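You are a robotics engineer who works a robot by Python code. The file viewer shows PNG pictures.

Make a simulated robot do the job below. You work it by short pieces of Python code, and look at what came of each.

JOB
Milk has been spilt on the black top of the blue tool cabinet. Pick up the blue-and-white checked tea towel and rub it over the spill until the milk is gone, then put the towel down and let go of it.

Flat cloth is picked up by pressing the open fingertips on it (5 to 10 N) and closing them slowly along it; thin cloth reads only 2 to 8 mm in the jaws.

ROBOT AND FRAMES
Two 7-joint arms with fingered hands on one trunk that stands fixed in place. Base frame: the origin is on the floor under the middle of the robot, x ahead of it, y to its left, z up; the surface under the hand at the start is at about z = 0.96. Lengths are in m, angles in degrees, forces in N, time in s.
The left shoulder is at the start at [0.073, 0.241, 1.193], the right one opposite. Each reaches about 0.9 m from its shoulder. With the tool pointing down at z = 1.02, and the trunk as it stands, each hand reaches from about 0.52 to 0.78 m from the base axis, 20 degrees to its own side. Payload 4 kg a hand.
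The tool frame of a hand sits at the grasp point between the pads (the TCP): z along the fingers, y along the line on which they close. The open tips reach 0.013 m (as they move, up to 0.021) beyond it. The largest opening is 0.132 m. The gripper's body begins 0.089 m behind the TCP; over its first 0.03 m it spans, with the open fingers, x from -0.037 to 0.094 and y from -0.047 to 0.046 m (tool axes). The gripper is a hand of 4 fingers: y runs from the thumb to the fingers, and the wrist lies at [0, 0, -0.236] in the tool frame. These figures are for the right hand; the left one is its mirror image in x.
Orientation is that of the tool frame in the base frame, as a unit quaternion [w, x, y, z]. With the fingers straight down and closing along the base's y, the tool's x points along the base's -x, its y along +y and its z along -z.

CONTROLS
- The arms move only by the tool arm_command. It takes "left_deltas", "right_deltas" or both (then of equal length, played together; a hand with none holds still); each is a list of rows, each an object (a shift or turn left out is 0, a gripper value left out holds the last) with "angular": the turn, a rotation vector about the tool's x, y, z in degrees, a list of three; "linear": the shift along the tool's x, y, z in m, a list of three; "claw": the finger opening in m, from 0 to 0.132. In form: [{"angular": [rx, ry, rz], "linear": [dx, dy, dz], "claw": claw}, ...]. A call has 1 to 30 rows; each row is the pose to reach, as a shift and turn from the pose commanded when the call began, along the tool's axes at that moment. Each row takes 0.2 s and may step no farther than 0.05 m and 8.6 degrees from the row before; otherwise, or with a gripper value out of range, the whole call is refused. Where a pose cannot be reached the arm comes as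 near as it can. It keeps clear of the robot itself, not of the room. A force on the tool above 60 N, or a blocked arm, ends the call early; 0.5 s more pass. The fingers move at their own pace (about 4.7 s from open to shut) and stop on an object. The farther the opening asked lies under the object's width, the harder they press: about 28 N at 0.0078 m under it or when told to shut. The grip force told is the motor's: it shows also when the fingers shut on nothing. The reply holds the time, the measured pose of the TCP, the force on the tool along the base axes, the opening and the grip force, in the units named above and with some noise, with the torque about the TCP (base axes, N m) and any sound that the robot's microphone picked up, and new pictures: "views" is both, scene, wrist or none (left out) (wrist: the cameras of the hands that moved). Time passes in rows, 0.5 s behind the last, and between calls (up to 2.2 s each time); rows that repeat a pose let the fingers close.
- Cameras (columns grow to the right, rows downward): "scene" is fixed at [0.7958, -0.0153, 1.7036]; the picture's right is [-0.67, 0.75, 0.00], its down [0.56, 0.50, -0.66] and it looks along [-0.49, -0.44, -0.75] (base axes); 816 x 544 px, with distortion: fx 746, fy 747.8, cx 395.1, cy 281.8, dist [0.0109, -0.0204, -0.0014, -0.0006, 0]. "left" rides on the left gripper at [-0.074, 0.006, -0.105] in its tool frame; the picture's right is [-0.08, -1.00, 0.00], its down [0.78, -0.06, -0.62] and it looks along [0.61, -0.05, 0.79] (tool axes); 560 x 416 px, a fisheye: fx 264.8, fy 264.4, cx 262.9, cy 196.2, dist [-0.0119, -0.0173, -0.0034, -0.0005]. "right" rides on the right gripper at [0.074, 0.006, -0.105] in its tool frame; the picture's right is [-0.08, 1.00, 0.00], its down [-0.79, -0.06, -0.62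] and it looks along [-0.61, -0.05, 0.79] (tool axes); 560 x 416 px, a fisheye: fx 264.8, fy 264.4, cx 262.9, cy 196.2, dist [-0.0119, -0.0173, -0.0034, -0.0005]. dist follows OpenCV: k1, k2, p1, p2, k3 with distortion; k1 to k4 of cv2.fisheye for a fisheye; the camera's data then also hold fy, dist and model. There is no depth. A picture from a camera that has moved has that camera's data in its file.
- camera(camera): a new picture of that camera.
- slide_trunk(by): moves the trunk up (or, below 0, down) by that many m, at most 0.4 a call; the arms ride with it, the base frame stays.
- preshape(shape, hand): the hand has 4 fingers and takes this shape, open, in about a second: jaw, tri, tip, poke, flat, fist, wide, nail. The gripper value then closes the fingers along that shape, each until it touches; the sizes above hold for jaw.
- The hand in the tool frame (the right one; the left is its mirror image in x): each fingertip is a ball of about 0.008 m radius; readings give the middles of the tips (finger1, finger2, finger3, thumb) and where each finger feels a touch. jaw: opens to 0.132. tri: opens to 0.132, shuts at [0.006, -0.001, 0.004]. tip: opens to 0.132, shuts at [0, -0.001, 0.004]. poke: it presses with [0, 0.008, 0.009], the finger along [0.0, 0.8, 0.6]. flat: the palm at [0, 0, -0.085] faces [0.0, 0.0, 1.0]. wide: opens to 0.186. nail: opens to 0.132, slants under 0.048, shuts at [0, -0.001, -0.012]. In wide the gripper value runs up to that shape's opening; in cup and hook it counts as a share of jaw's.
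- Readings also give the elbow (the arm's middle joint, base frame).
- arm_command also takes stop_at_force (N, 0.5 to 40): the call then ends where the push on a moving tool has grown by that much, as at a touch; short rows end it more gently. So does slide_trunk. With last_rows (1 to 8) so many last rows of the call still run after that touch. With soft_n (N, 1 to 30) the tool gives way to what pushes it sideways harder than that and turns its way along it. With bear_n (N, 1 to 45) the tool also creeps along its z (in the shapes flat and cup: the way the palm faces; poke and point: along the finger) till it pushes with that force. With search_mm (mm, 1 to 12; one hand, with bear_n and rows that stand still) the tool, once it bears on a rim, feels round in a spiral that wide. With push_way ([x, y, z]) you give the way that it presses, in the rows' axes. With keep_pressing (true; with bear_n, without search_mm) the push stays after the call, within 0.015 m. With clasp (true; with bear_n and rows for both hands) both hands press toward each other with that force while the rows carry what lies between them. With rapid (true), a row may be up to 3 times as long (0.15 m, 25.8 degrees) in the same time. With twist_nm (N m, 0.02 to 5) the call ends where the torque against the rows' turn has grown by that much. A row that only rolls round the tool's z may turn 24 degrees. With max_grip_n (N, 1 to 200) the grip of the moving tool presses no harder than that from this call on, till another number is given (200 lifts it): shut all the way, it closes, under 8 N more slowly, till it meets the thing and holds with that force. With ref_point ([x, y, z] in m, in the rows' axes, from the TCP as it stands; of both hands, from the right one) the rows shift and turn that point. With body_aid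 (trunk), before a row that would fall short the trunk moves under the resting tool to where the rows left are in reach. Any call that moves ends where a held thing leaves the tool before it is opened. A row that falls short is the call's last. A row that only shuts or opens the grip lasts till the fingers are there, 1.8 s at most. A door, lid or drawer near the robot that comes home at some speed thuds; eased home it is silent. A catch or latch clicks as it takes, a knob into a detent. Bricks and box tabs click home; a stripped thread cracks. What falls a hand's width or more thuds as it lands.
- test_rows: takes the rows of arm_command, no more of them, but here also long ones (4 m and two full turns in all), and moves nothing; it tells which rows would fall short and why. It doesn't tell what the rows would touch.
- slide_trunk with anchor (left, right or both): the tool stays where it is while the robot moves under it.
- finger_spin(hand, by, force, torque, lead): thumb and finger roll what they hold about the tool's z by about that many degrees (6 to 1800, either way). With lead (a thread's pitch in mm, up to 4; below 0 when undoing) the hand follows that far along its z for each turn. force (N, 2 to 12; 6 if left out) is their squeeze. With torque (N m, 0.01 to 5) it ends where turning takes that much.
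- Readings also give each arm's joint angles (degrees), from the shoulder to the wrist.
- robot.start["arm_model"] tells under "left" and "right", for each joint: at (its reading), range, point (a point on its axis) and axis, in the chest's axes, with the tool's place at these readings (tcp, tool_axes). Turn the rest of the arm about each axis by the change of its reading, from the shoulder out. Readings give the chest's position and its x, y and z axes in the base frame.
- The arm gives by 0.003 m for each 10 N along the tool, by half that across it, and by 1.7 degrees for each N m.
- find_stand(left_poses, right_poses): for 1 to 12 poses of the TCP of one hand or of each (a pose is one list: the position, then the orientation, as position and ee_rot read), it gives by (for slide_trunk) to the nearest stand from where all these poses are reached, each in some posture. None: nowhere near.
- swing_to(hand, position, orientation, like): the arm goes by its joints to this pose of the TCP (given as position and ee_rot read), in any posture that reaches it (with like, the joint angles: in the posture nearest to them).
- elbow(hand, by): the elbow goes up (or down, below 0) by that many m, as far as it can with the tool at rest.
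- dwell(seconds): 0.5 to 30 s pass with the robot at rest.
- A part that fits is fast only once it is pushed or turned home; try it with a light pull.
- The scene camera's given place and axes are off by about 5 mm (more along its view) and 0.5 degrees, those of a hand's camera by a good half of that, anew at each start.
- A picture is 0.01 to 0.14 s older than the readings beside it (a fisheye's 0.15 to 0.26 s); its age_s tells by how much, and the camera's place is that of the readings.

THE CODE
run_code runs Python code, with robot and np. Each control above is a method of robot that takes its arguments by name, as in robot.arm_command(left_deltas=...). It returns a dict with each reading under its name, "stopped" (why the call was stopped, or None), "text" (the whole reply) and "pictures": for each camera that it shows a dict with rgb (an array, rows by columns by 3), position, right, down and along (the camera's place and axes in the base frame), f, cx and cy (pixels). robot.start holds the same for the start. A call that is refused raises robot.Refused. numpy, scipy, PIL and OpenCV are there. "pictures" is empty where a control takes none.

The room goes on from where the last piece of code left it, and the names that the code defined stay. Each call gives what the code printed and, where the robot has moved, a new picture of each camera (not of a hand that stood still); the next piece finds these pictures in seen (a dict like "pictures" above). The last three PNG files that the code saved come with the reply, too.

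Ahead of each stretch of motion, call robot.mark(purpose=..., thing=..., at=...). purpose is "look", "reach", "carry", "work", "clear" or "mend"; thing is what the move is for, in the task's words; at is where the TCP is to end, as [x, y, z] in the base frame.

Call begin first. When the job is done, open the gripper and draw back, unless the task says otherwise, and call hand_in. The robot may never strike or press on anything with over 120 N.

Request:
begin()

```text
The code runs in /workdir/runs/start0.
time_s: 0.0
left_position: [0.4544, -0.0699, 1.1597]
left_ee_rot: [0.001, 0.001, 1.0, 0.0]
left_ft_force: [0.1, -0.1, 0.9]
left_ft_torque: [-0.02, -0.01, 0.01]
left_opening: 0.1319
left_grip_force: 0.1
left_shape: jaw
left_fingertips: [[-0.0231, 0.0746, 0.0054], [0.0, 0.074, 0.0054], [0.0228, 0.0741, 0.0046], [-0.0002, -0.076, 0.0034]]
left_joint angles: [127.1, 4.1, 84.7, 83.8, 122.0, 91.0, -11.6]
left_elbow: [0.367, 0.2386, 1.3716]
right_position: [0.3521, -0.5123, 1.1999]
right_ee_rot: [0.001, -0.001, 1.0, 0.0]
right_ft_force: [-0.1, 0.2, -0.1]
right_ft_torque: [-0.02, 0.01, -0.02]
right_opening: 0.132
right_grip_force: 0.1
right_shape: jaw
right_fingertips: [[0.0234, 0.0739, 0.0053], [0.0001, 0.0742, 0.0051], [-0.0231, 0.0741, 0.0047], [0.0003, -0.0747, 0.0038]]
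right_joint angles: [144.2, -12.2, -81.4, 102.9, -137.6, 83.9, 5.8]
right_elbow: [0.2982, -0.1967, 1.4492]
trunk travel left (down, up): [-0.206, 0.145]
chest position: [0.0531, -0.0005, 1.1945]
chest axes: [[0.9962, 0.0, -0.0873], [0.0, 1.0, 0.0], [0.0873, 0.0, 0.9962]]
at 0 s; pictures: scene, right, left
```

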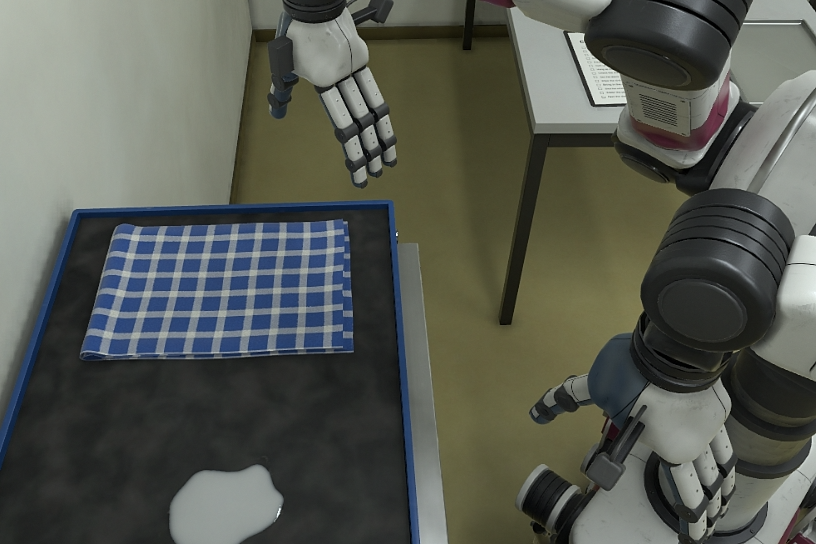

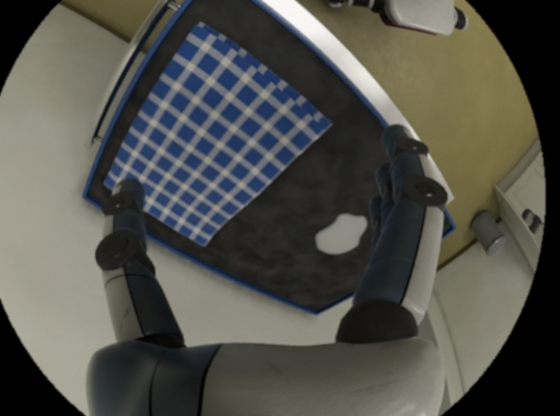

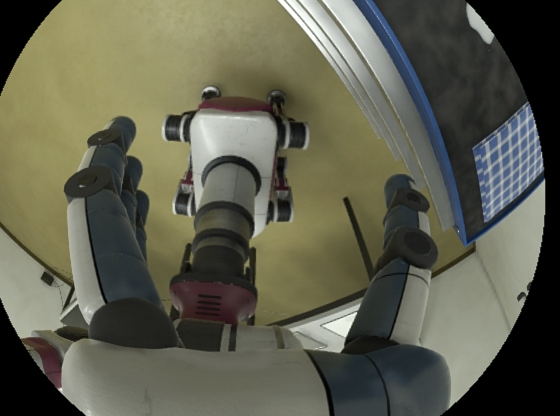

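```python
import cv2
from PIL import Image
from scipy.spatial.transform import Rotation as R
S=robot.start
print(S.keys())
for k,v in S['pictures'].items():
    print(k,{a:(b if a!='rgb' else b.shape) for a,b in v.items()})
print(S['arm_model'])
for k,v in S['pictures'].items():
    Image.fromarray(v['rgb']).resize((v['rgb'].shape[1]*2,v['rgb'].shape[0]*2),Image.BICUBIC).save(f's_{k}.png')
```

```text
dict_keys(['stopped', 'text', 'time_s', 'left_position', 'left_ee_rot', 'left_ft_force', 'left_ft_torque', 'left_opening', 'left_grip_force', 'left_shape', 'left_fingertips', 'left_joint angles', 'left_elbow', 'right_position', 'right_ee_rot', 'right_ft_force', 'right_ft_torque', 'right_opening', 'right_grip_force', 'right_shape', 'right_fingertips', 'right_joint angles', 'right_elbow', 'trunk travel left (down, up)', 'chest position', 'chest axes', 'pictures', 'arm_model'])
scene {'position': array([ 0.7958, -0.0153,  1.7036]), 'right': array([-0.6651,  0.7468,  0.    ]), 'down': array([ 0.5604,  0.499 , -0.661 ]), 'along': array([-0.4936, -0.4396, -0.7504]), 'f': 746.0, 'cx': 395.1, 'cy': 281.8, 'fy': 747.8, 'dist': array([ 0.0109, -0.0204, -0.0014, -0.0006,  0.    ]), 'model': 'radial', 'age_s': 0.114, 'rgb': (544, 816, 3)}
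right {'position': array([ 0.2781, -0.5063,  1.3054]), 'right': array([7.690e-02, 9.971e-01, 2.000e-04]), 'down': array([ 0.7839, -0.0606,  0.6179]), 'along': array([ 0.6161, -0.0474, -0.7863]), 'f': 264.8, 'cx': 262.9, 'cy': 196.2, 'fy': 264.4, 'dist': array([-0.0119, -0.0173, -0.0034, -0.0005]), 'model': 'fisheye', 'age_s': 0.196, 'rgb': (416, 560, 3)}
left {'position': array([ 0.528 , -0.0638,  1.2622]), 'right': array([ 7.77e-02, -9.97e-01,  1.00e-04]), 'down': array([-0.7842, -0.061 ,  0.6175]), 'along': array([-0.6156, -0.0481, -0.7866]), 'f': 264.8, 'cx': 262.9, 'cy': 196.2, 'fy': 264.4, 'dist': array([-0.0119, -0.0173, -0.0034, -0.0005]), 'model': 'fisheye', 'age_s': 0.197, 'rgb': (416, 560, 3)}
{'left': {'at': [127.06, 4.13, 84.71, 83.75, 122.05, 91.01, -11.6], 'range': [[-66.0, 170.0], [-23.0, 147.0], [-147.0, 147.0], [2.0, 144.0], [-164.0, 164.0], [-115.0, 115.0], [-172.0, 172.0]], 'point': [[0.02, 0.1702, 0.0], [0.02, 0.2412, 0.0], [0.102, 0.2486, 0.0619], [0.2966, 0.2357, 0.2054], [0.3404, 0.1418, 0.2272], [0.3833, -0.0691, 0.2348], [0.3881, -0.0691, 0.18]], 'axis': [[0.0, -1.0, 0.0], [-0.6027, 0.0, 0.798], [-0.7959, -0.072, -0.6011], [0.5948, 0.092, -0.7986], [-0.1988, 0.9794, -0.0352], [0.9758, 0.2011, 0.0856], [-0.0873, 0.0, 0.9962]], 'slides': [False, False, False, False, False, False, False], 'tcp': [0.4039, -0.0691, -0.0006], 'tool_axes': [[-0.9962, -0.0001, -0.0873], [-0.0001, 1.0, 0.0], [0.0873, 0.0, -0.9962]]}, 'right': {'at': [144.19, -12.25, -81.42, 102.93, -137.56, 83.89, 5.75], 'range': [[-66.0, 170.0], [-23.0, 147.0], [-147.0, 147.0], [2.0, 144.0], [-164.0, 164.0], [-115.0, 115.0], [-172.0, 172.0]], 'point': [[0.02, -0.1702, 0.0], [0.02, -0.2412, 0.0], [0.0789, -0.2194, 0.0816], [0.2236, -0.1978, 0.2745], [0.2534, -0.2984, 0.2888], [0.277, -0.5115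, 0.268], [0.2818, -0.5115, 0.2132]], 'axis': [[0.0, -1.0, 0.0], [0.811, 0.0, -0.5851], [0.5717, 0.2121, 0.7925], [0.7834, 0.1458, -0.6042], [0.1096, -0.9893, -0.0966], [0.991, 0.1012, 0.0879], [0.0884, -0.0005, -0.9961]], 'slides': [False, False, False, False, False, False, False], 'tcp': [0.2979, -0.5116, 0.0325], 'tool_axes': [[-0.9961, -0.001, -0.0884], [-0.0009, 1.0, -0.0006], [0.0884, -0.0005, -0.9961]]}}
at 0 s; pictures: s_scene.png, s_right.png, s_left.png
```

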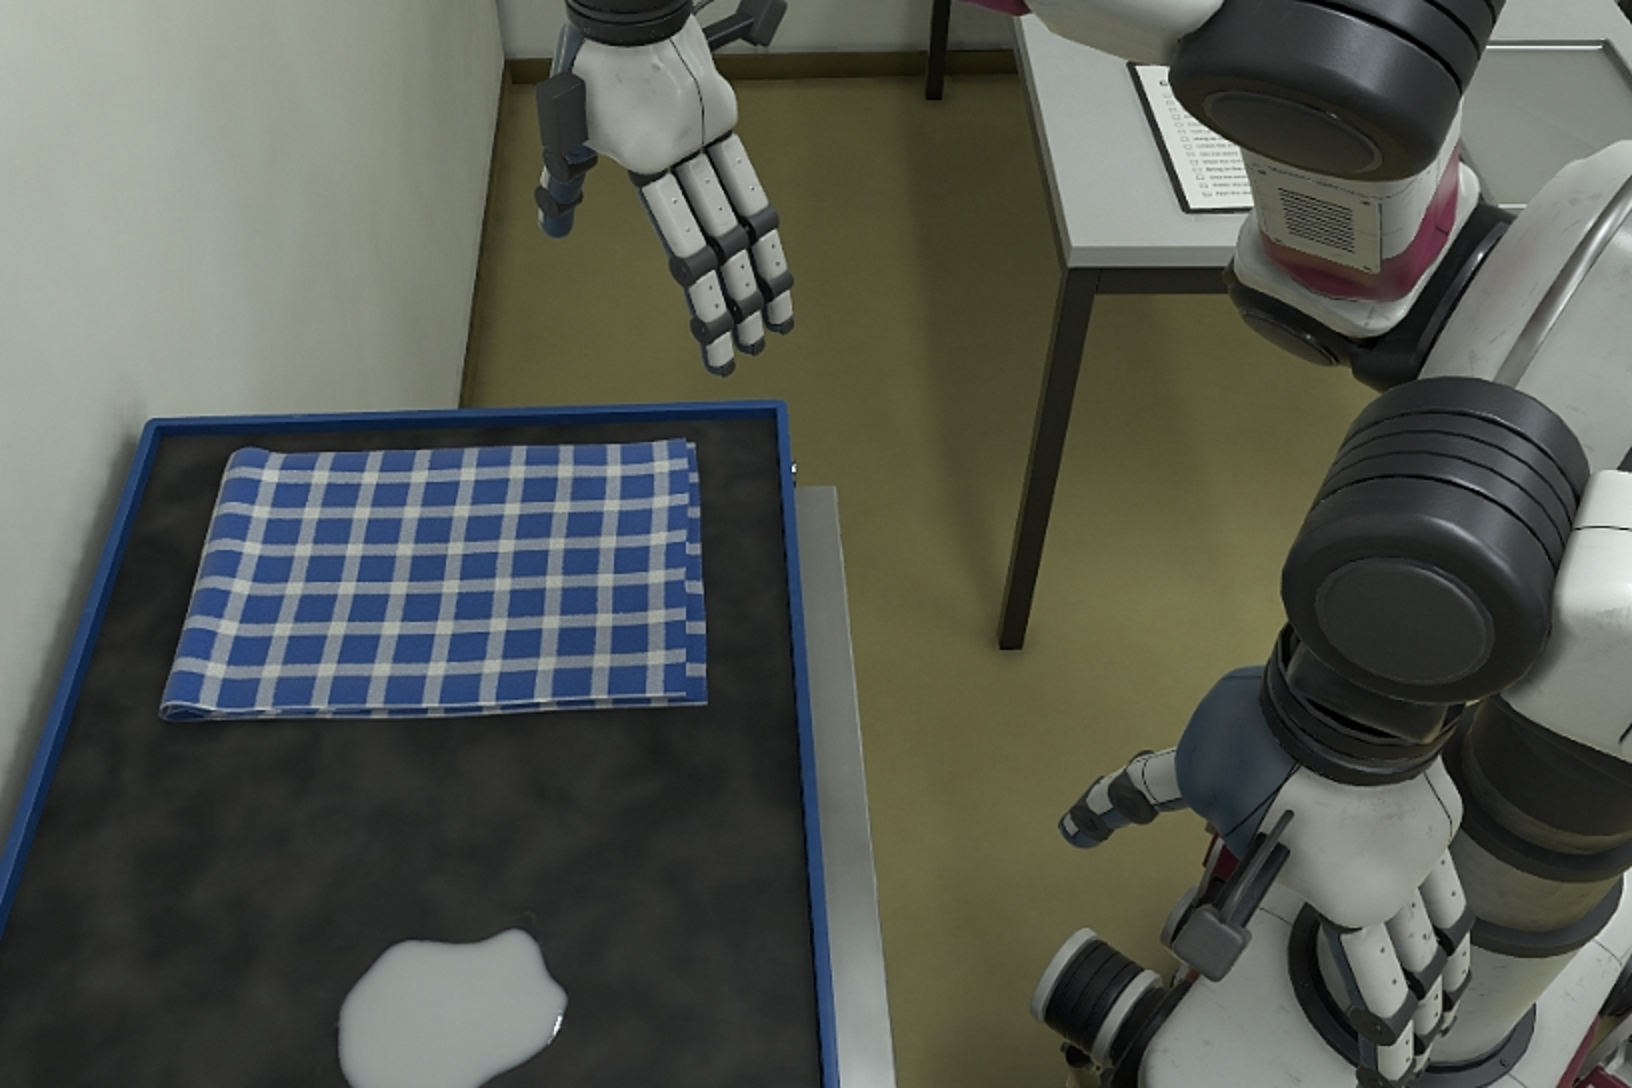

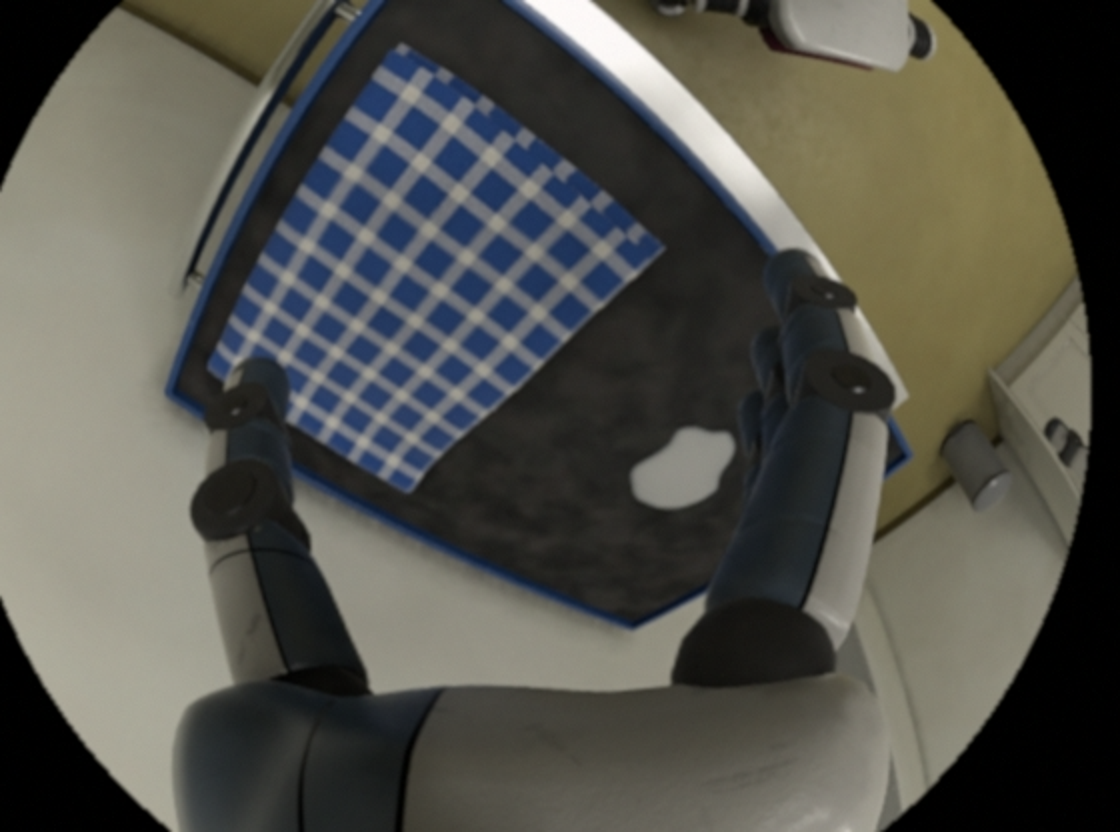

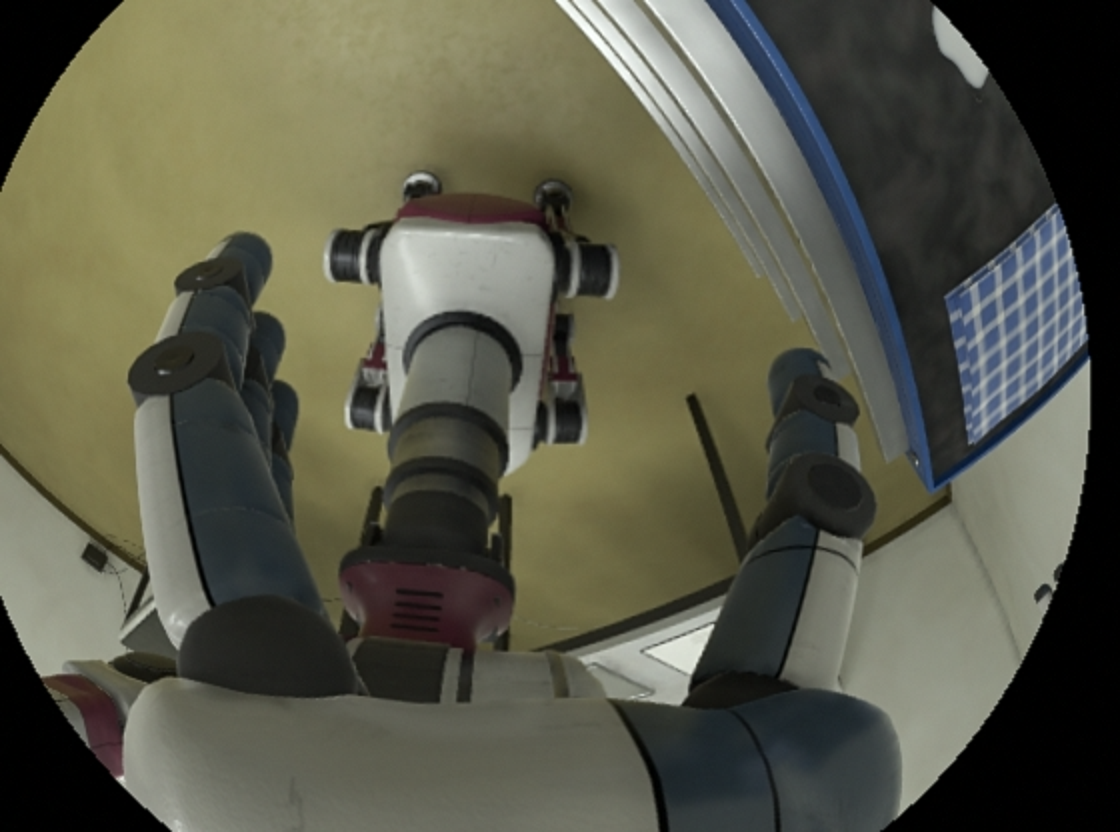

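```python
def Kof(p): return np.array([[p['f'],0,p['cx']],[0,p['fy'],p['cy']],[0,0,1.]])
def ray(p,uv):
    uv=np.array(uv,float).reshape(-1,1,2)
    if p['model']=='fisheye': n=cv2.fisheye.undistortPoints(uv,Kof(p),np.array(p['dist'],float))
    else: n=cv2.undistortPoints(uv,Kof(p),np.array(p['dist'],float))
    n=n.reshape(-1,2)
    d=n[:,:1]*p['right']+n[:,1:]*p['down']+p['along']
    return d/np.linalg.norm(d,axis=1,keepdims=True)
def onz(p,uv,z):
    d=ray(p,uv); t=(z-p['position'][2])/d[:,2]
    return p['position']+d*t[:,None]
def proj(p,X):
    X=np.array(X,float).reshape(-1,3)-p['position']
    c=np.stack([X@p['right'],X@p['down'],X@p['along']],1)
    if p['model']=='fisheye':
        r=np.hypot(c[:,0],c[:,1]); th=np.arctan2(r,c[:,2]); k=p['dist']
        td=th*(1+k[0]*th**2+k[1]*th**4+k[2]*th**6+k[3]*th**8)
        s=td/np.maximum(r,1e-9)
        return np.stack([p['f']*c[:,0]*s+p['cx'],p['fy']*c[:,1]*s+p['cy']],1)
    uv,_=cv2.projectPoints(c.reshape(-1,1,3),np.zeros(3),np.zeros(3),Kof(p),np.array(p['dist'],float))
    return uv.reshape(-1,2)
def tri(obs):
    A=np.zeros((3,3));b=np.zeros(3)
    for p,uv in obs:
        d=ray(p,uv)[0];M=np.eye(3)-np.outer(d,d);A+=M;b+=M@p['position']
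    X=np.linalg.solve(A,b)
    return X,[float(np.linalg.norm(np.cross(X-p['position'],ray(p,uv)[0]))) for p,uv in obs]
np.set_printoptions(precision=4,suppress=True)
P=S['pictures'];sc,rc,lc=P['scene'],P['right'],P['left']
h=lambda u,v:((u-0.5)/2,(v-0.5)/2)
print('towel near-left',tri([(sc,h(707,704)),(rc,h(665,247)),(lc,h(945,297))]))
print('towel near-right',tri([(sc,h(690,440)),(rc,h(402,44)),(lc,h(968,445))]))
print('towel far-left',tri([(sc,h(162,715)),(rc,h(411,492))]))
print('towel far-right',tri([(sc,h(236,449)),(rc,h(207,368))]))
print('rim far-right',tri([(sc,h(147,420)),(rc,h(166,394))]))
print('rim near-right',tri([(sc,h(786,402)),(lc,h(934,492))]))
def ortho(p,z,x0=0.1,x1=1.0,y0=-1.0,y1=0.1,res=0.001):
    xs=np.arange(x1,x0,-res);ys=np.arange(y1,y0,-res)
    X,Y=np.meshgrid(xs,ys,indexing='ij')
    uv=proj(p,np.stack([X.ravel(),Y.ravel(),np.full(X.size,z)],1)).astype(np.float32)
    im=cv2.remap(p['rgb'],uv[:,0].reshape(X.shape),uv[:,1].reshape(X.shape),cv2.INTER_LINEAR)
    im=im.copy()
    for x in np.arange(np.ceil(x0*10)/10,x1,0.1):
        r=int(round((x1-x)/res));cv2.line(im,(0,r),(im.shape[1],r),(255,80,80),1);cv2.putText(im,f'x{x:.1f}',(2,r-2),0,0.45,(255,255,0),1)
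    for y in np.arange(np.ceil(y0*10)/10,y1,0.1):
        c=int(round((y1-y)/res));cv2.line(im,(c,0),(c,im.shape[0]),(255,80,80),1);cv2.putText(im,f'y{y:.1f}',(c+2,12),0,0.45,(255,255,0),1)
    return im
Image.fromarray(ortho(sc,0.96)).save('o1.png');Image.fromarray(ortho(rc,0.96)).save('o2.png')
```

```text
towel near-left (array([ 0.422 , -0.4164,  0.9581]), [0.0030617367568444406, 0.0036225648234255027, 0.005411463950848429])
towel near-right (array([ 0.2637, -0.5811,  0.9606]), [0.003518005974229977, 0.004418773911552424, 0.007828670523248683])
towel far-left (array([ 0.6547, -0.6477,  0.9699]), [0.0007145897593817707, 0.0007145897593818728])
towel far-right (array([ 0.4914, -0.8086,  0.9687]), [0.0003424577085779969, 0.00034245770857789504])
rim far-right (array([ 0.5168, -0.8791,  0.9686]), [0.0009565954941311209, 0.0009565954941312741])
rim near-right (array([ 0.2002, -0.548 ,  0.9747]), [0.0021717425681447577, 0.002171742568144747])
at 0 s; pictures: o1.png, o2.png
```

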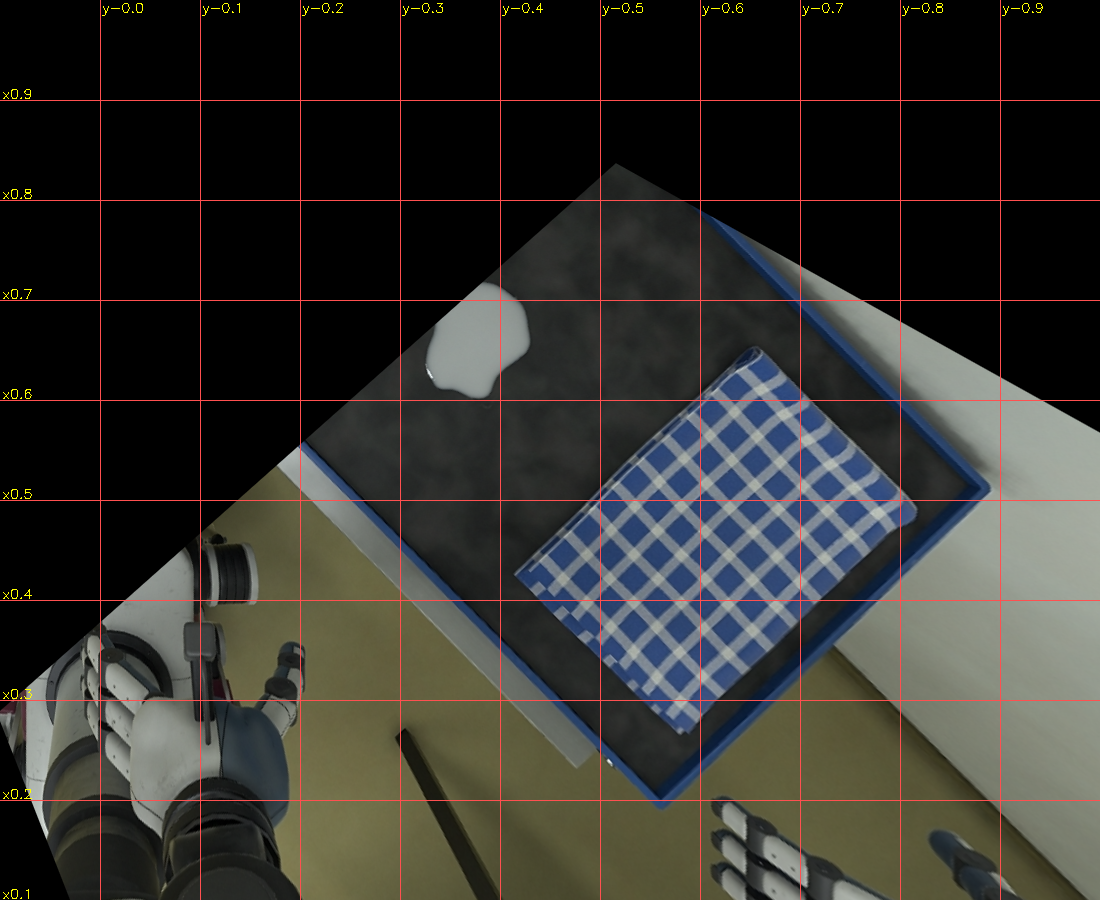

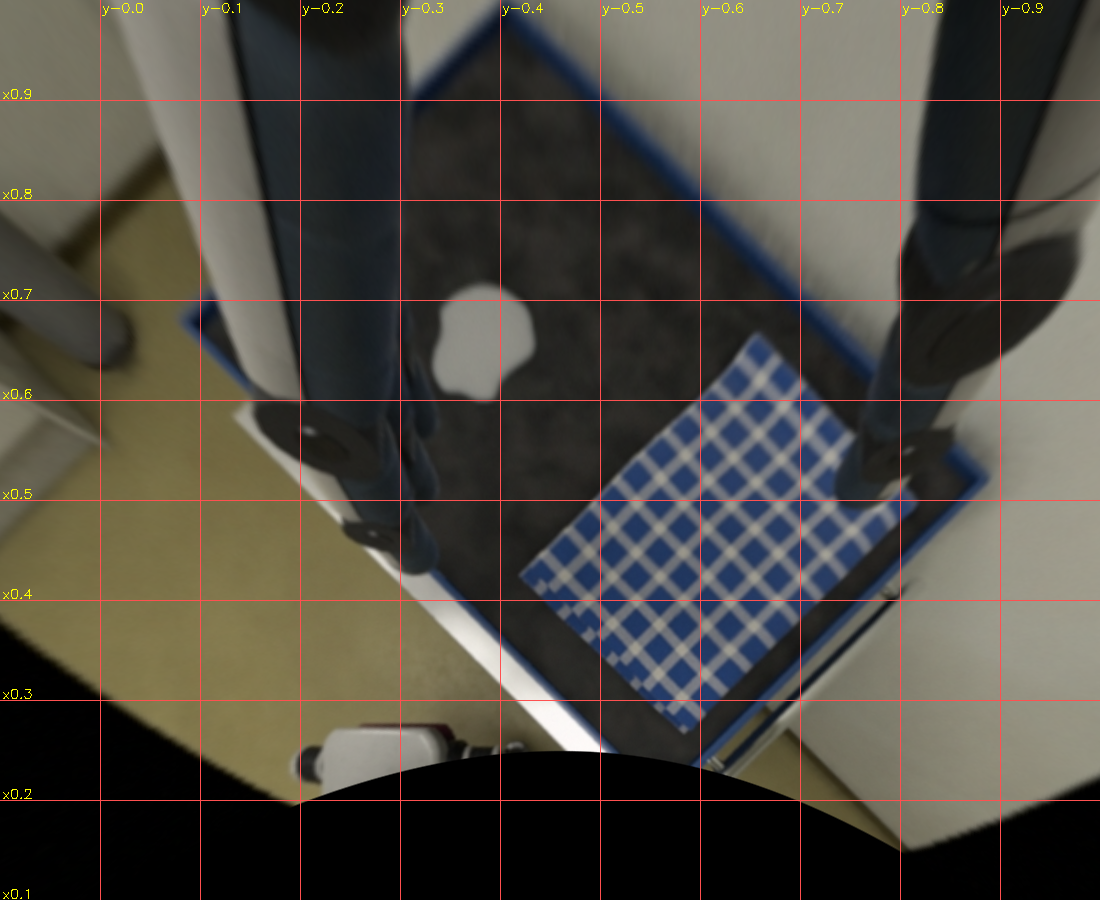

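```python
def q2R(q): return R.from_quat([q[1],q[2],q[3],q[0]])
def R2q(r):
    q=r.as_quat(); return [float(q[3]),float(q[0]),float(q[1]),float(q[2])]
Rdown=q2R([0,0,1,0])
def Ryaw(a): return R.from_euler('z',a,degrees=True)*Rdown
O=np.array([0.20,-0.555]);U=np.array([0.715,0.70]);U/=np.linalg.norm(U);V=np.array([U[1],-U[0]])
def uv2(u,v,z): return np.r_[O+u*U+v*V,z]
def touv(X): d=np.array(X)[...,:2]-O; return np.stack([d@U,d@V],-1)
cmd={'p':np.array(S['right_position']),'R':q2R(S['right_ee_rot'])}
def row(p,Rt,claw=None):
    d={'linear':[float(x) for x in cmd['R'].inv().apply(np.array(p)-cmd['p'])],'angular':[float(x) for x in (cmd['R'].inv()*Rt).as_rotvec(degrees=True)]}
    if claw is not None: d['claw']=float(claw)
    return d
for name,p in [('towel',[0.46,-0.615,0.97]),('towel up',[0.46,-0.615,1.17]),('pud',[0.66,-0.38,0.975]),('pud up',[0.66,-0.38,1.15]),('pud far',[0.70,-0.38,0.975]),('pud far2',[0.73,-0.38,0.975]),('pud far3',[0.76,-0.38,0.975])]:
    r=robot.test_rows(right_deltas=[row(p,Ryaw(44.4))])
    print(name,r['text'])
print(robot.find_stand(right_poses=[[0.46,-0.615,0.97]+R2q(Ryaw(44.4)),[0.74,-0.38,0.975]+R2q(Ryaw(44.4)),[0.68,-0.36,1.15]+R2q(Ryaw(44.4))])['text'])
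ims=[robot.camera(camera='scene')['pictures']['scene'] for i in range(4)]
avg=np.mean([i['rgb'] for i in ims],0).astype(np.uint8)
sc0=dict(ims[0]);sc0['rgb']=avg
Image.fromarray(avg[200:380,60:380]).resize((1600,900),Image.BICUBIC).save('z1.png')
Image.fromarray(np.clip(avg[380:544,60:420]*1.8,0,255).astype(np.uint8)).resize((1440,656),Image.BICUBIC).save('z2.png')
```

```text
towel every row is in reach
right fingertips at the last pose, as now bent (base frame): [[0.392, -0.578, 0.966], [0.408, -0.562, 0.966], [0.425, -0.546, 0.966], [0.512, -0.668, 0.967]]
towel up every row is in reach
right fingertips at the last pose, as now bent (base frame): [[0.392, -0.578, 1.166], [0.408, -0.561, 1.166], [0.425, -0.545, 1.166], [0.512, -0.668, 1.167]]
pud every row is in reach
right fingertips at the last pose, as now bent (base frame): [[0.592, -0.343, 0.971], [0.608, -0.327, 0.971], [0.625, -0.311, 0.971], [0.712, -0.433, 0.972]]
pud up every row is in reach
right fingertips at the last pose, as now bent (base frame): [[0.592, -0.343, 1.146], [0.609, -0.327, 1.146], [0.625, -0.311, 1.146], [0.713, -0.433, 1.147]]
pud far every row is in reach
right fingertips at the last pose, as now bent (base frame): [[0.632, -0.343, 0.971], [0.648, -0.327, 0.971], [0.665, -0.311, 0.971], [0.752, -0.433, 0.972]]
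pud far2 right hand would fall short: row 1 (row 1: the arm is stretched; short by 0.013 m and 1.0 degrees; the last pose is in reach with the trunk moved by -0.15 m; with body_aid the robot looks for a place from which the rows are in reach)
right fingertips at the last pose, as now bent (base frame): [[0.662, -0.343, 0.971], [0.678, -0.327, 0.971], [0.695, -0.311, 0.971], [0.782, -0.433, 0.972]]
pud far3 right hand would fall short: row 1 (row 1: the arm is stretched; short by 0.05 m and 4.0 degrees; the last pose is in reach with the trunk moved by -0.2 m; with body_aid the robot looks for a place from which the rows are in reach)
right fingertips at the last pose, as now bent (base frame): [[0.692, -0.343, 0.971], [0.708, -0.327, 0.971], [0.725, -0.311, 0.971], [0.812, -0.433, 0.972]]
by: None
at 0 s; pictures: scene, z1.png, z2.png
```

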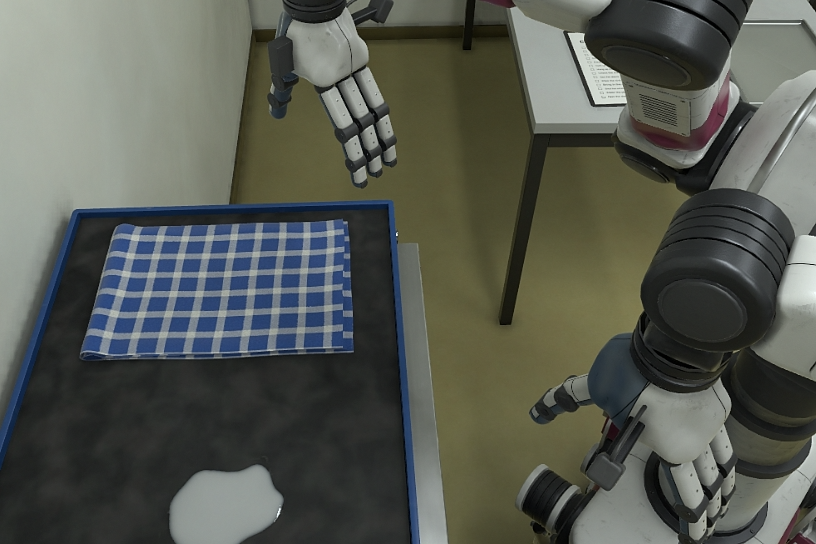

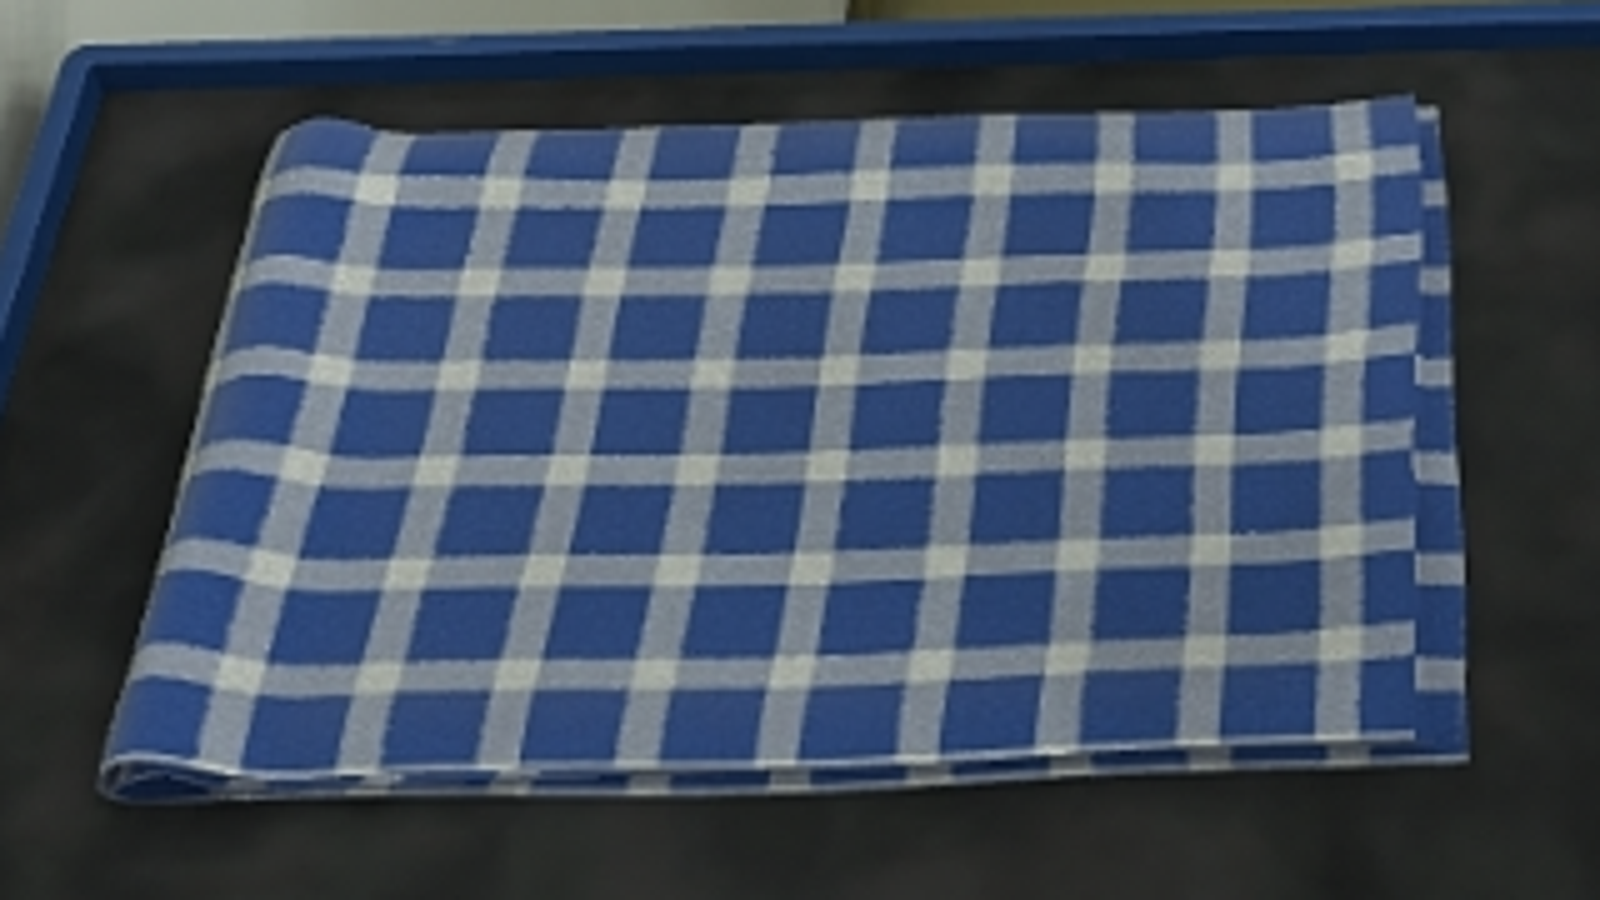

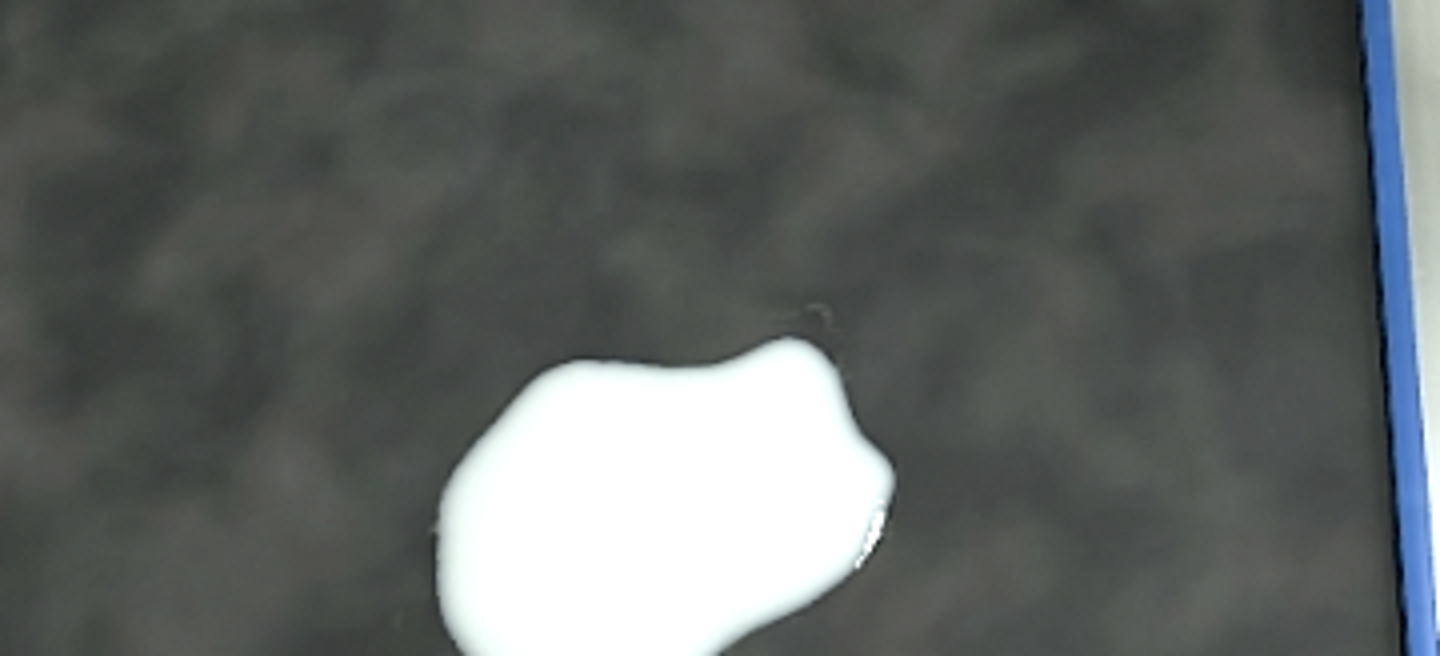

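```python
from scipy.spatial.transform import Slerp
def ease(n): 
    t=np.arange(1,n+1)/n; return t*t*(3-2*t)
def bez(pts,s):
    pts=[np.array(p,float) for p in pts]
    while len(pts)>1: pts=[(1-s)*a+s*b for a,b in zip(pts[:-1],pts[1:])]
    return pts[0]
def slerp(Ra,Rb,s): return Ra*R.from_rotvec((Ra.inv()*Rb).as_rotvec()*float(np.clip(s,0,1)))
def show(r):
    print('\n'.join(l for l in r['text'].split('\n') if not l.startswith('left_')))
def go(poses,sync=False,**kw):
    rows=[row(*p) for p in poses]
    r=robot.arm_command(right_deltas=rows,**kw)
    if sync or r['stopped']:
        cmd['p']=np.array(r['right_position']);cmd['R']=poses[-1][1] if not r['stopped'] or np.degrees((cmd['R'].inv()*poses[-1][1]).magnitude())<0.5 else q2R(r['right_ee_rot'])
    else:
        cmd['p']=np.array(poses[-1][0],float);cmd['R']=poses[-1][1]
    show(r);return r
print(touv([[0.422,-0.4164],[0.2637,-0.5811],[0.6547,-0.6477],[0.4914,-0.8086],[0.66,-0.38]]))
G=uv2(0.145,0.232,0.978);RG=Ryaw(44.4);print(G)
robot.mark(purpose='reach',thing='blue-and-white checked tea towel',at=[float(x) for x in G])
p0=cmd['p'].copy();R0=cmd['R']
pre=np.r_[G[:2],1.0]
r=go([(bez([p0,np.r_[G[:2],1.14],pre],s),slerp(R0,RG,s*1.1),0.132) for s in ease(13)])
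r=go([(pre-[0,0,0.005*k],RG) for k in range(1,9)],sync=True,stop_at_force=5)
```

```text
[[0.2556 0.0563]
 [0.0273 0.0632]
 [0.2601 0.3843]
 [0.0308 0.3851]
 [0.4511 0.1968]]
[ 0.4659 -0.6193  0.978 ]
time_s: 3.1
right_position: [0.4668, -0.6183, 1.0001]
right_ee_rot: [-0.002, -0.378, 0.926, 0.0]
right_ft_force: [0.4, 0.4, 0.5]
right_ft_torque: [0.01, -0.03, -0.03]
right_opening: 0.132
right_grip_force: 0.1
right_shape: jaw
right_fingertips: [[0.0234, 0.0739, 0.0053], [0.0001, 0.0742, 0.0051], [-0.0231, 0.0741, 0.0047], [0.0003, -0.0747, 0.0038]]
right_joint angles: [127.2, 12.9, -58.8, 79.1, -133.0, 64.4, -27.0]
right_elbow: [0.3613, -0.3438, 1.3546]
right joints allow a turn about the tool's z of: [210.0, -160.0]
trunk travel left (down, up): [-0.206, 0.145]
chest position: [0.0533, -0.0005, 1.1944]
chest axes: [[0.9961, 0.0, -0.0877], [0.0, 1.0, 0.0], [0.0877, 0.0, 0.9961]]
time_s: 5.1
right_position: [0.4654, -0.6174, 0.976]
right_ee_rot: [-0.003, -0.377, 0.926, 0.001]
right_ft_force: [0.0, 0.4, 2.7]
right_ft_torque: [0.04, -0.01, -0.02]
right_opening: 0.132
right_grip_force: 0.0
right_shape: jaw
right_fingertips: [[0.0234, 0.0739, 0.0053], [0.0001, 0.0742, 0.0051], [-0.0231, 0.0741, 0.0047], [0.0003, -0.0747, 0.0038]]
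right_joint angles: [125.2, 13.6, -57.4, 79.9, -131.4, 62.0, -28.0]
right_elbow: [0.3609, -0.3479, 1.3435]
right joints allow a turn about the tool's z of: [210.0, -160.0]
trunk travel left (down, up): [-0.206, 0.145]
chest position: [0.0528, -0.0001, 1.1944]
chest axes: [[0.9962, 0.0, -0.0873], [0.0, 1.0, -0.0003], [0.0873, 0.0003, 0.9962]]
stopped in row 7 (right hand): the force on the tool changed by as much as was asked; the commanded pose now lies on the row's line, as far along as the tool got
at 5 s; pictures: scene, right
```

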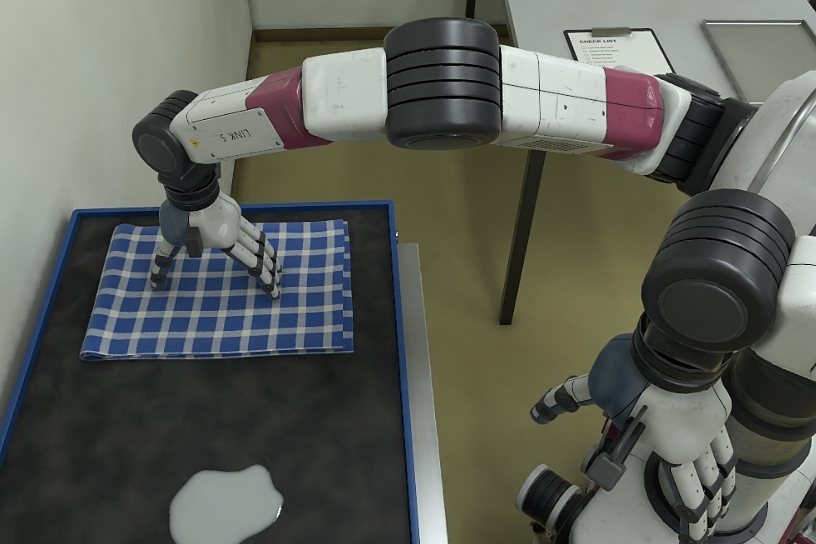

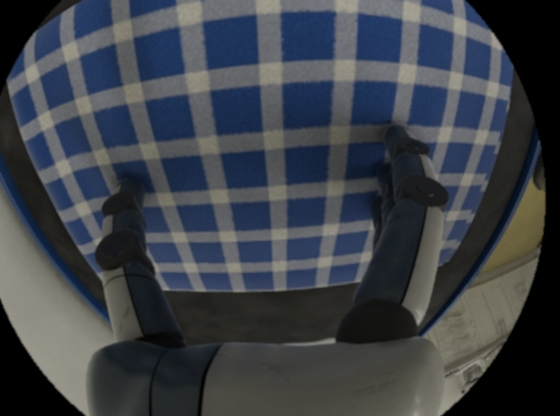

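```python
robot.mark(purpose='reach',thing='blue-and-white checked tea towel',at=[float(x) for x in cmd['p']])
p=cmd['p'].copy()
cl=[0.132]*3+list(np.linspace(0.132,0.014,23)[1:])+[0.0,0.0]
r=go([(p,RG,c) for c in cl],sync=True,bear_n=8)
```

```text
time_s: 14.6
right_position: [0.4641, -0.6179, 0.9776]
right_ee_rot: [-0.002, -0.378, 0.926, 0.0]
right_ft_force: [-0.7, 0.5, 11.0]
right_mean force: [-0.09, -0.02, 7.5]
right_ft_torque: [0.07, 0.06, 0.0]
right_opening: 0.0187
right_grip_force: 27.9
right_shape: jaw
right_fingertips: [[0.0236, 0.0152, 0.0042], [-0.0003, 0.016, 0.0035], [-0.0228, 0.0137, 0.0047], [0.0002, -0.01, -0.001]]
right_joint angles: [125.2, 13.6, -57.7, 79.7, -131.3, 62.3, -28.1]
right_elbow: [0.3609, -0.3479, 1.3435]
right joints allow a turn about the tool's z of: [210.0, -160.0]
trunk travel left (down, up): [-0.206, 0.145]
chest position: [0.0508, 0.0011, 1.1942]
chest axes: [[0.9962, -0.0001, -0.0867], [0.0, 1.0, -0.0009], [0.0867, 0.0009, 0.9962]]
at 15 s; pictures: scene, right
```

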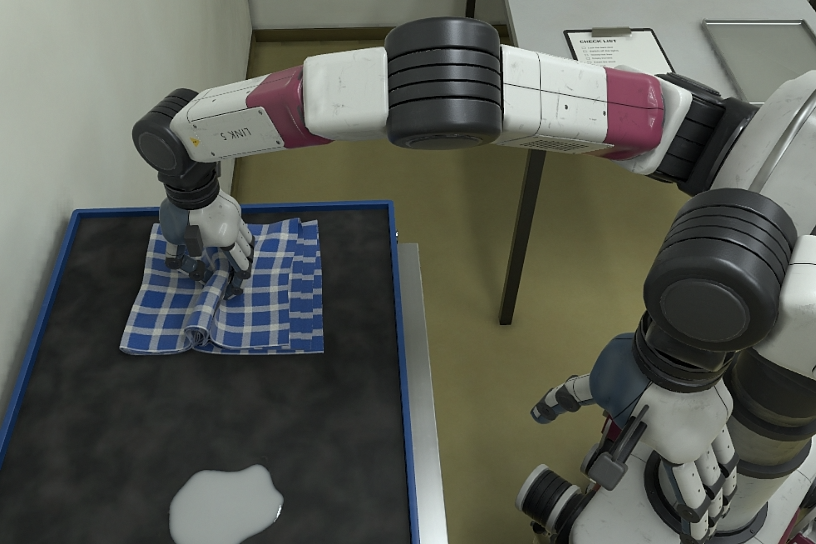

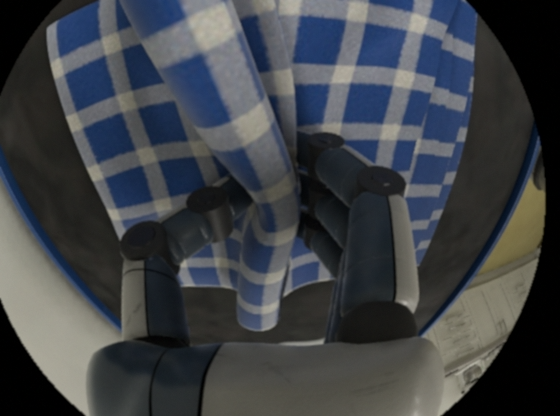

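```python
robot.mark(purpose='carry',thing='blue-and-white checked tea towel',at=[0.66,-0.38,0.98])
p0=cmd['p'].copy()
top=uv2(0.27,0.215,1.125)
r=go([(bez([p0,p0+[0,0,0.07],p0+[0,0,0.147],top],s),RG) for s in ease(14)])
```

```text
time_s: 17.9
right_position: [0.5456, -0.5192, 1.1217]
right_ee_rot: [0.0, -0.378, 0.926, 0.001]
right_ft_force: [0.5, 0.3, -0.4]
right_ft_torque: [0.02, 0.02, -0.03]
right_opening: 0.0133
right_grip_force: 27.9
right_shape: jaw
right_fingertips: [[0.0234, 0.0116, 0.0049], [-0.0002, 0.0134, 0.0049], [-0.0225, 0.0119, 0.0036], [0.0003, -0.0092, 0.0004]]
right_joint angles: [131.9, -0.4, -61.5, 71.1, -134.3, 80.8, -11.6]
right_elbow: [0.3552, -0.2655, 1.3874]
right joints allow a turn about the tool's z of: [190.0, -170.0]
trunk travel left (down, up): [-0.206, 0.145]
chest position: [0.052, -0.0005, 1.1951]
chest axes: [[0.9962, 0.0, -0.0874], [0.0, 1.0, 0.0], [0.0874, 0.0, 0.9962]]
at 18 s; pictures: scene, right
```

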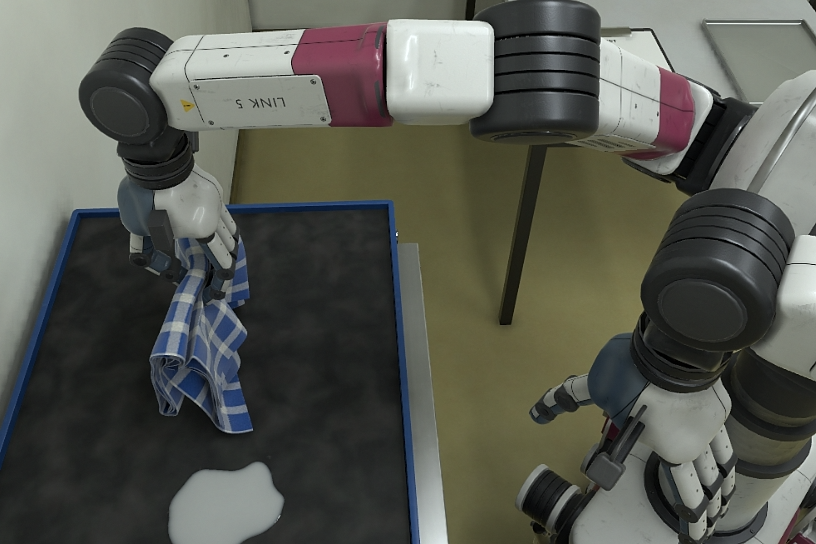

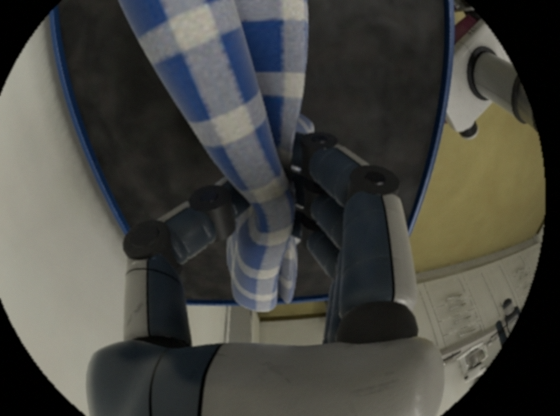

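```python
L=robot.camera(camera='left')['pictures']['left']
Image.fromarray(L['rgb'][0:280,340:560]).resize((880,1120),Image.BICUBIC).save('z1.png')
s=seen['scene']
Image.fromarray(s['rgb'][200:544,80:340]).resize((910,1204),Image.BICUBIC).save('z2.png')
# puddle outline in cabinet coordinates
for pic,seed in [(sc0,(225,505)),(rc,(340,235))]:
    g=cv2.GaussianBlur(pic['rgb'].mean(2).astype(np.float32),(0,0),0.7)
    n,lab=cv2.connectedComponents((g>95).astype(np.uint8))
    ys,xs=np.nonzero(lab==lab[seed[1],seed[0]])
    w=touv(onz(pic,np.stack([xs,ys],1),0.958));print(w.min(0),w.max(0),w.mean(0))
print(touv(onz(sc0,[(60+818/4,380+316/4),(60+398/4,380+620/4)],0.958)))
for z in (0.96,1.0,1.04): print(z,touv(onz(s,[(252,431),(222,432),(162,415),(152,357)],z)))
```

```text
[0.4066 0.1342] [0.4931 0.2508] [0.4527 0.1947]
[0.4046 0.1386] [0.5024 0.2519] [0.4496 0.1958]
[[0.3998 0.1561]
 [0.4808 0.2576]]
0.96 [[0.3653 0.1722]
 [0.365  0.2059]
 [0.3395 0.2769]
 [0.257  0.3019]]
1.0 [[0.3888 0.1646]
 [0.3885 0.1965]
 [0.3645 0.2637]
 [0.2864 0.2874]]
1.04 [[0.4124 0.1571]
 [0.4121 0.1871]
 [0.3894 0.2505]
 [0.3157 0.2728]]
at 18 s; pictures: z1.png, z2.png
```

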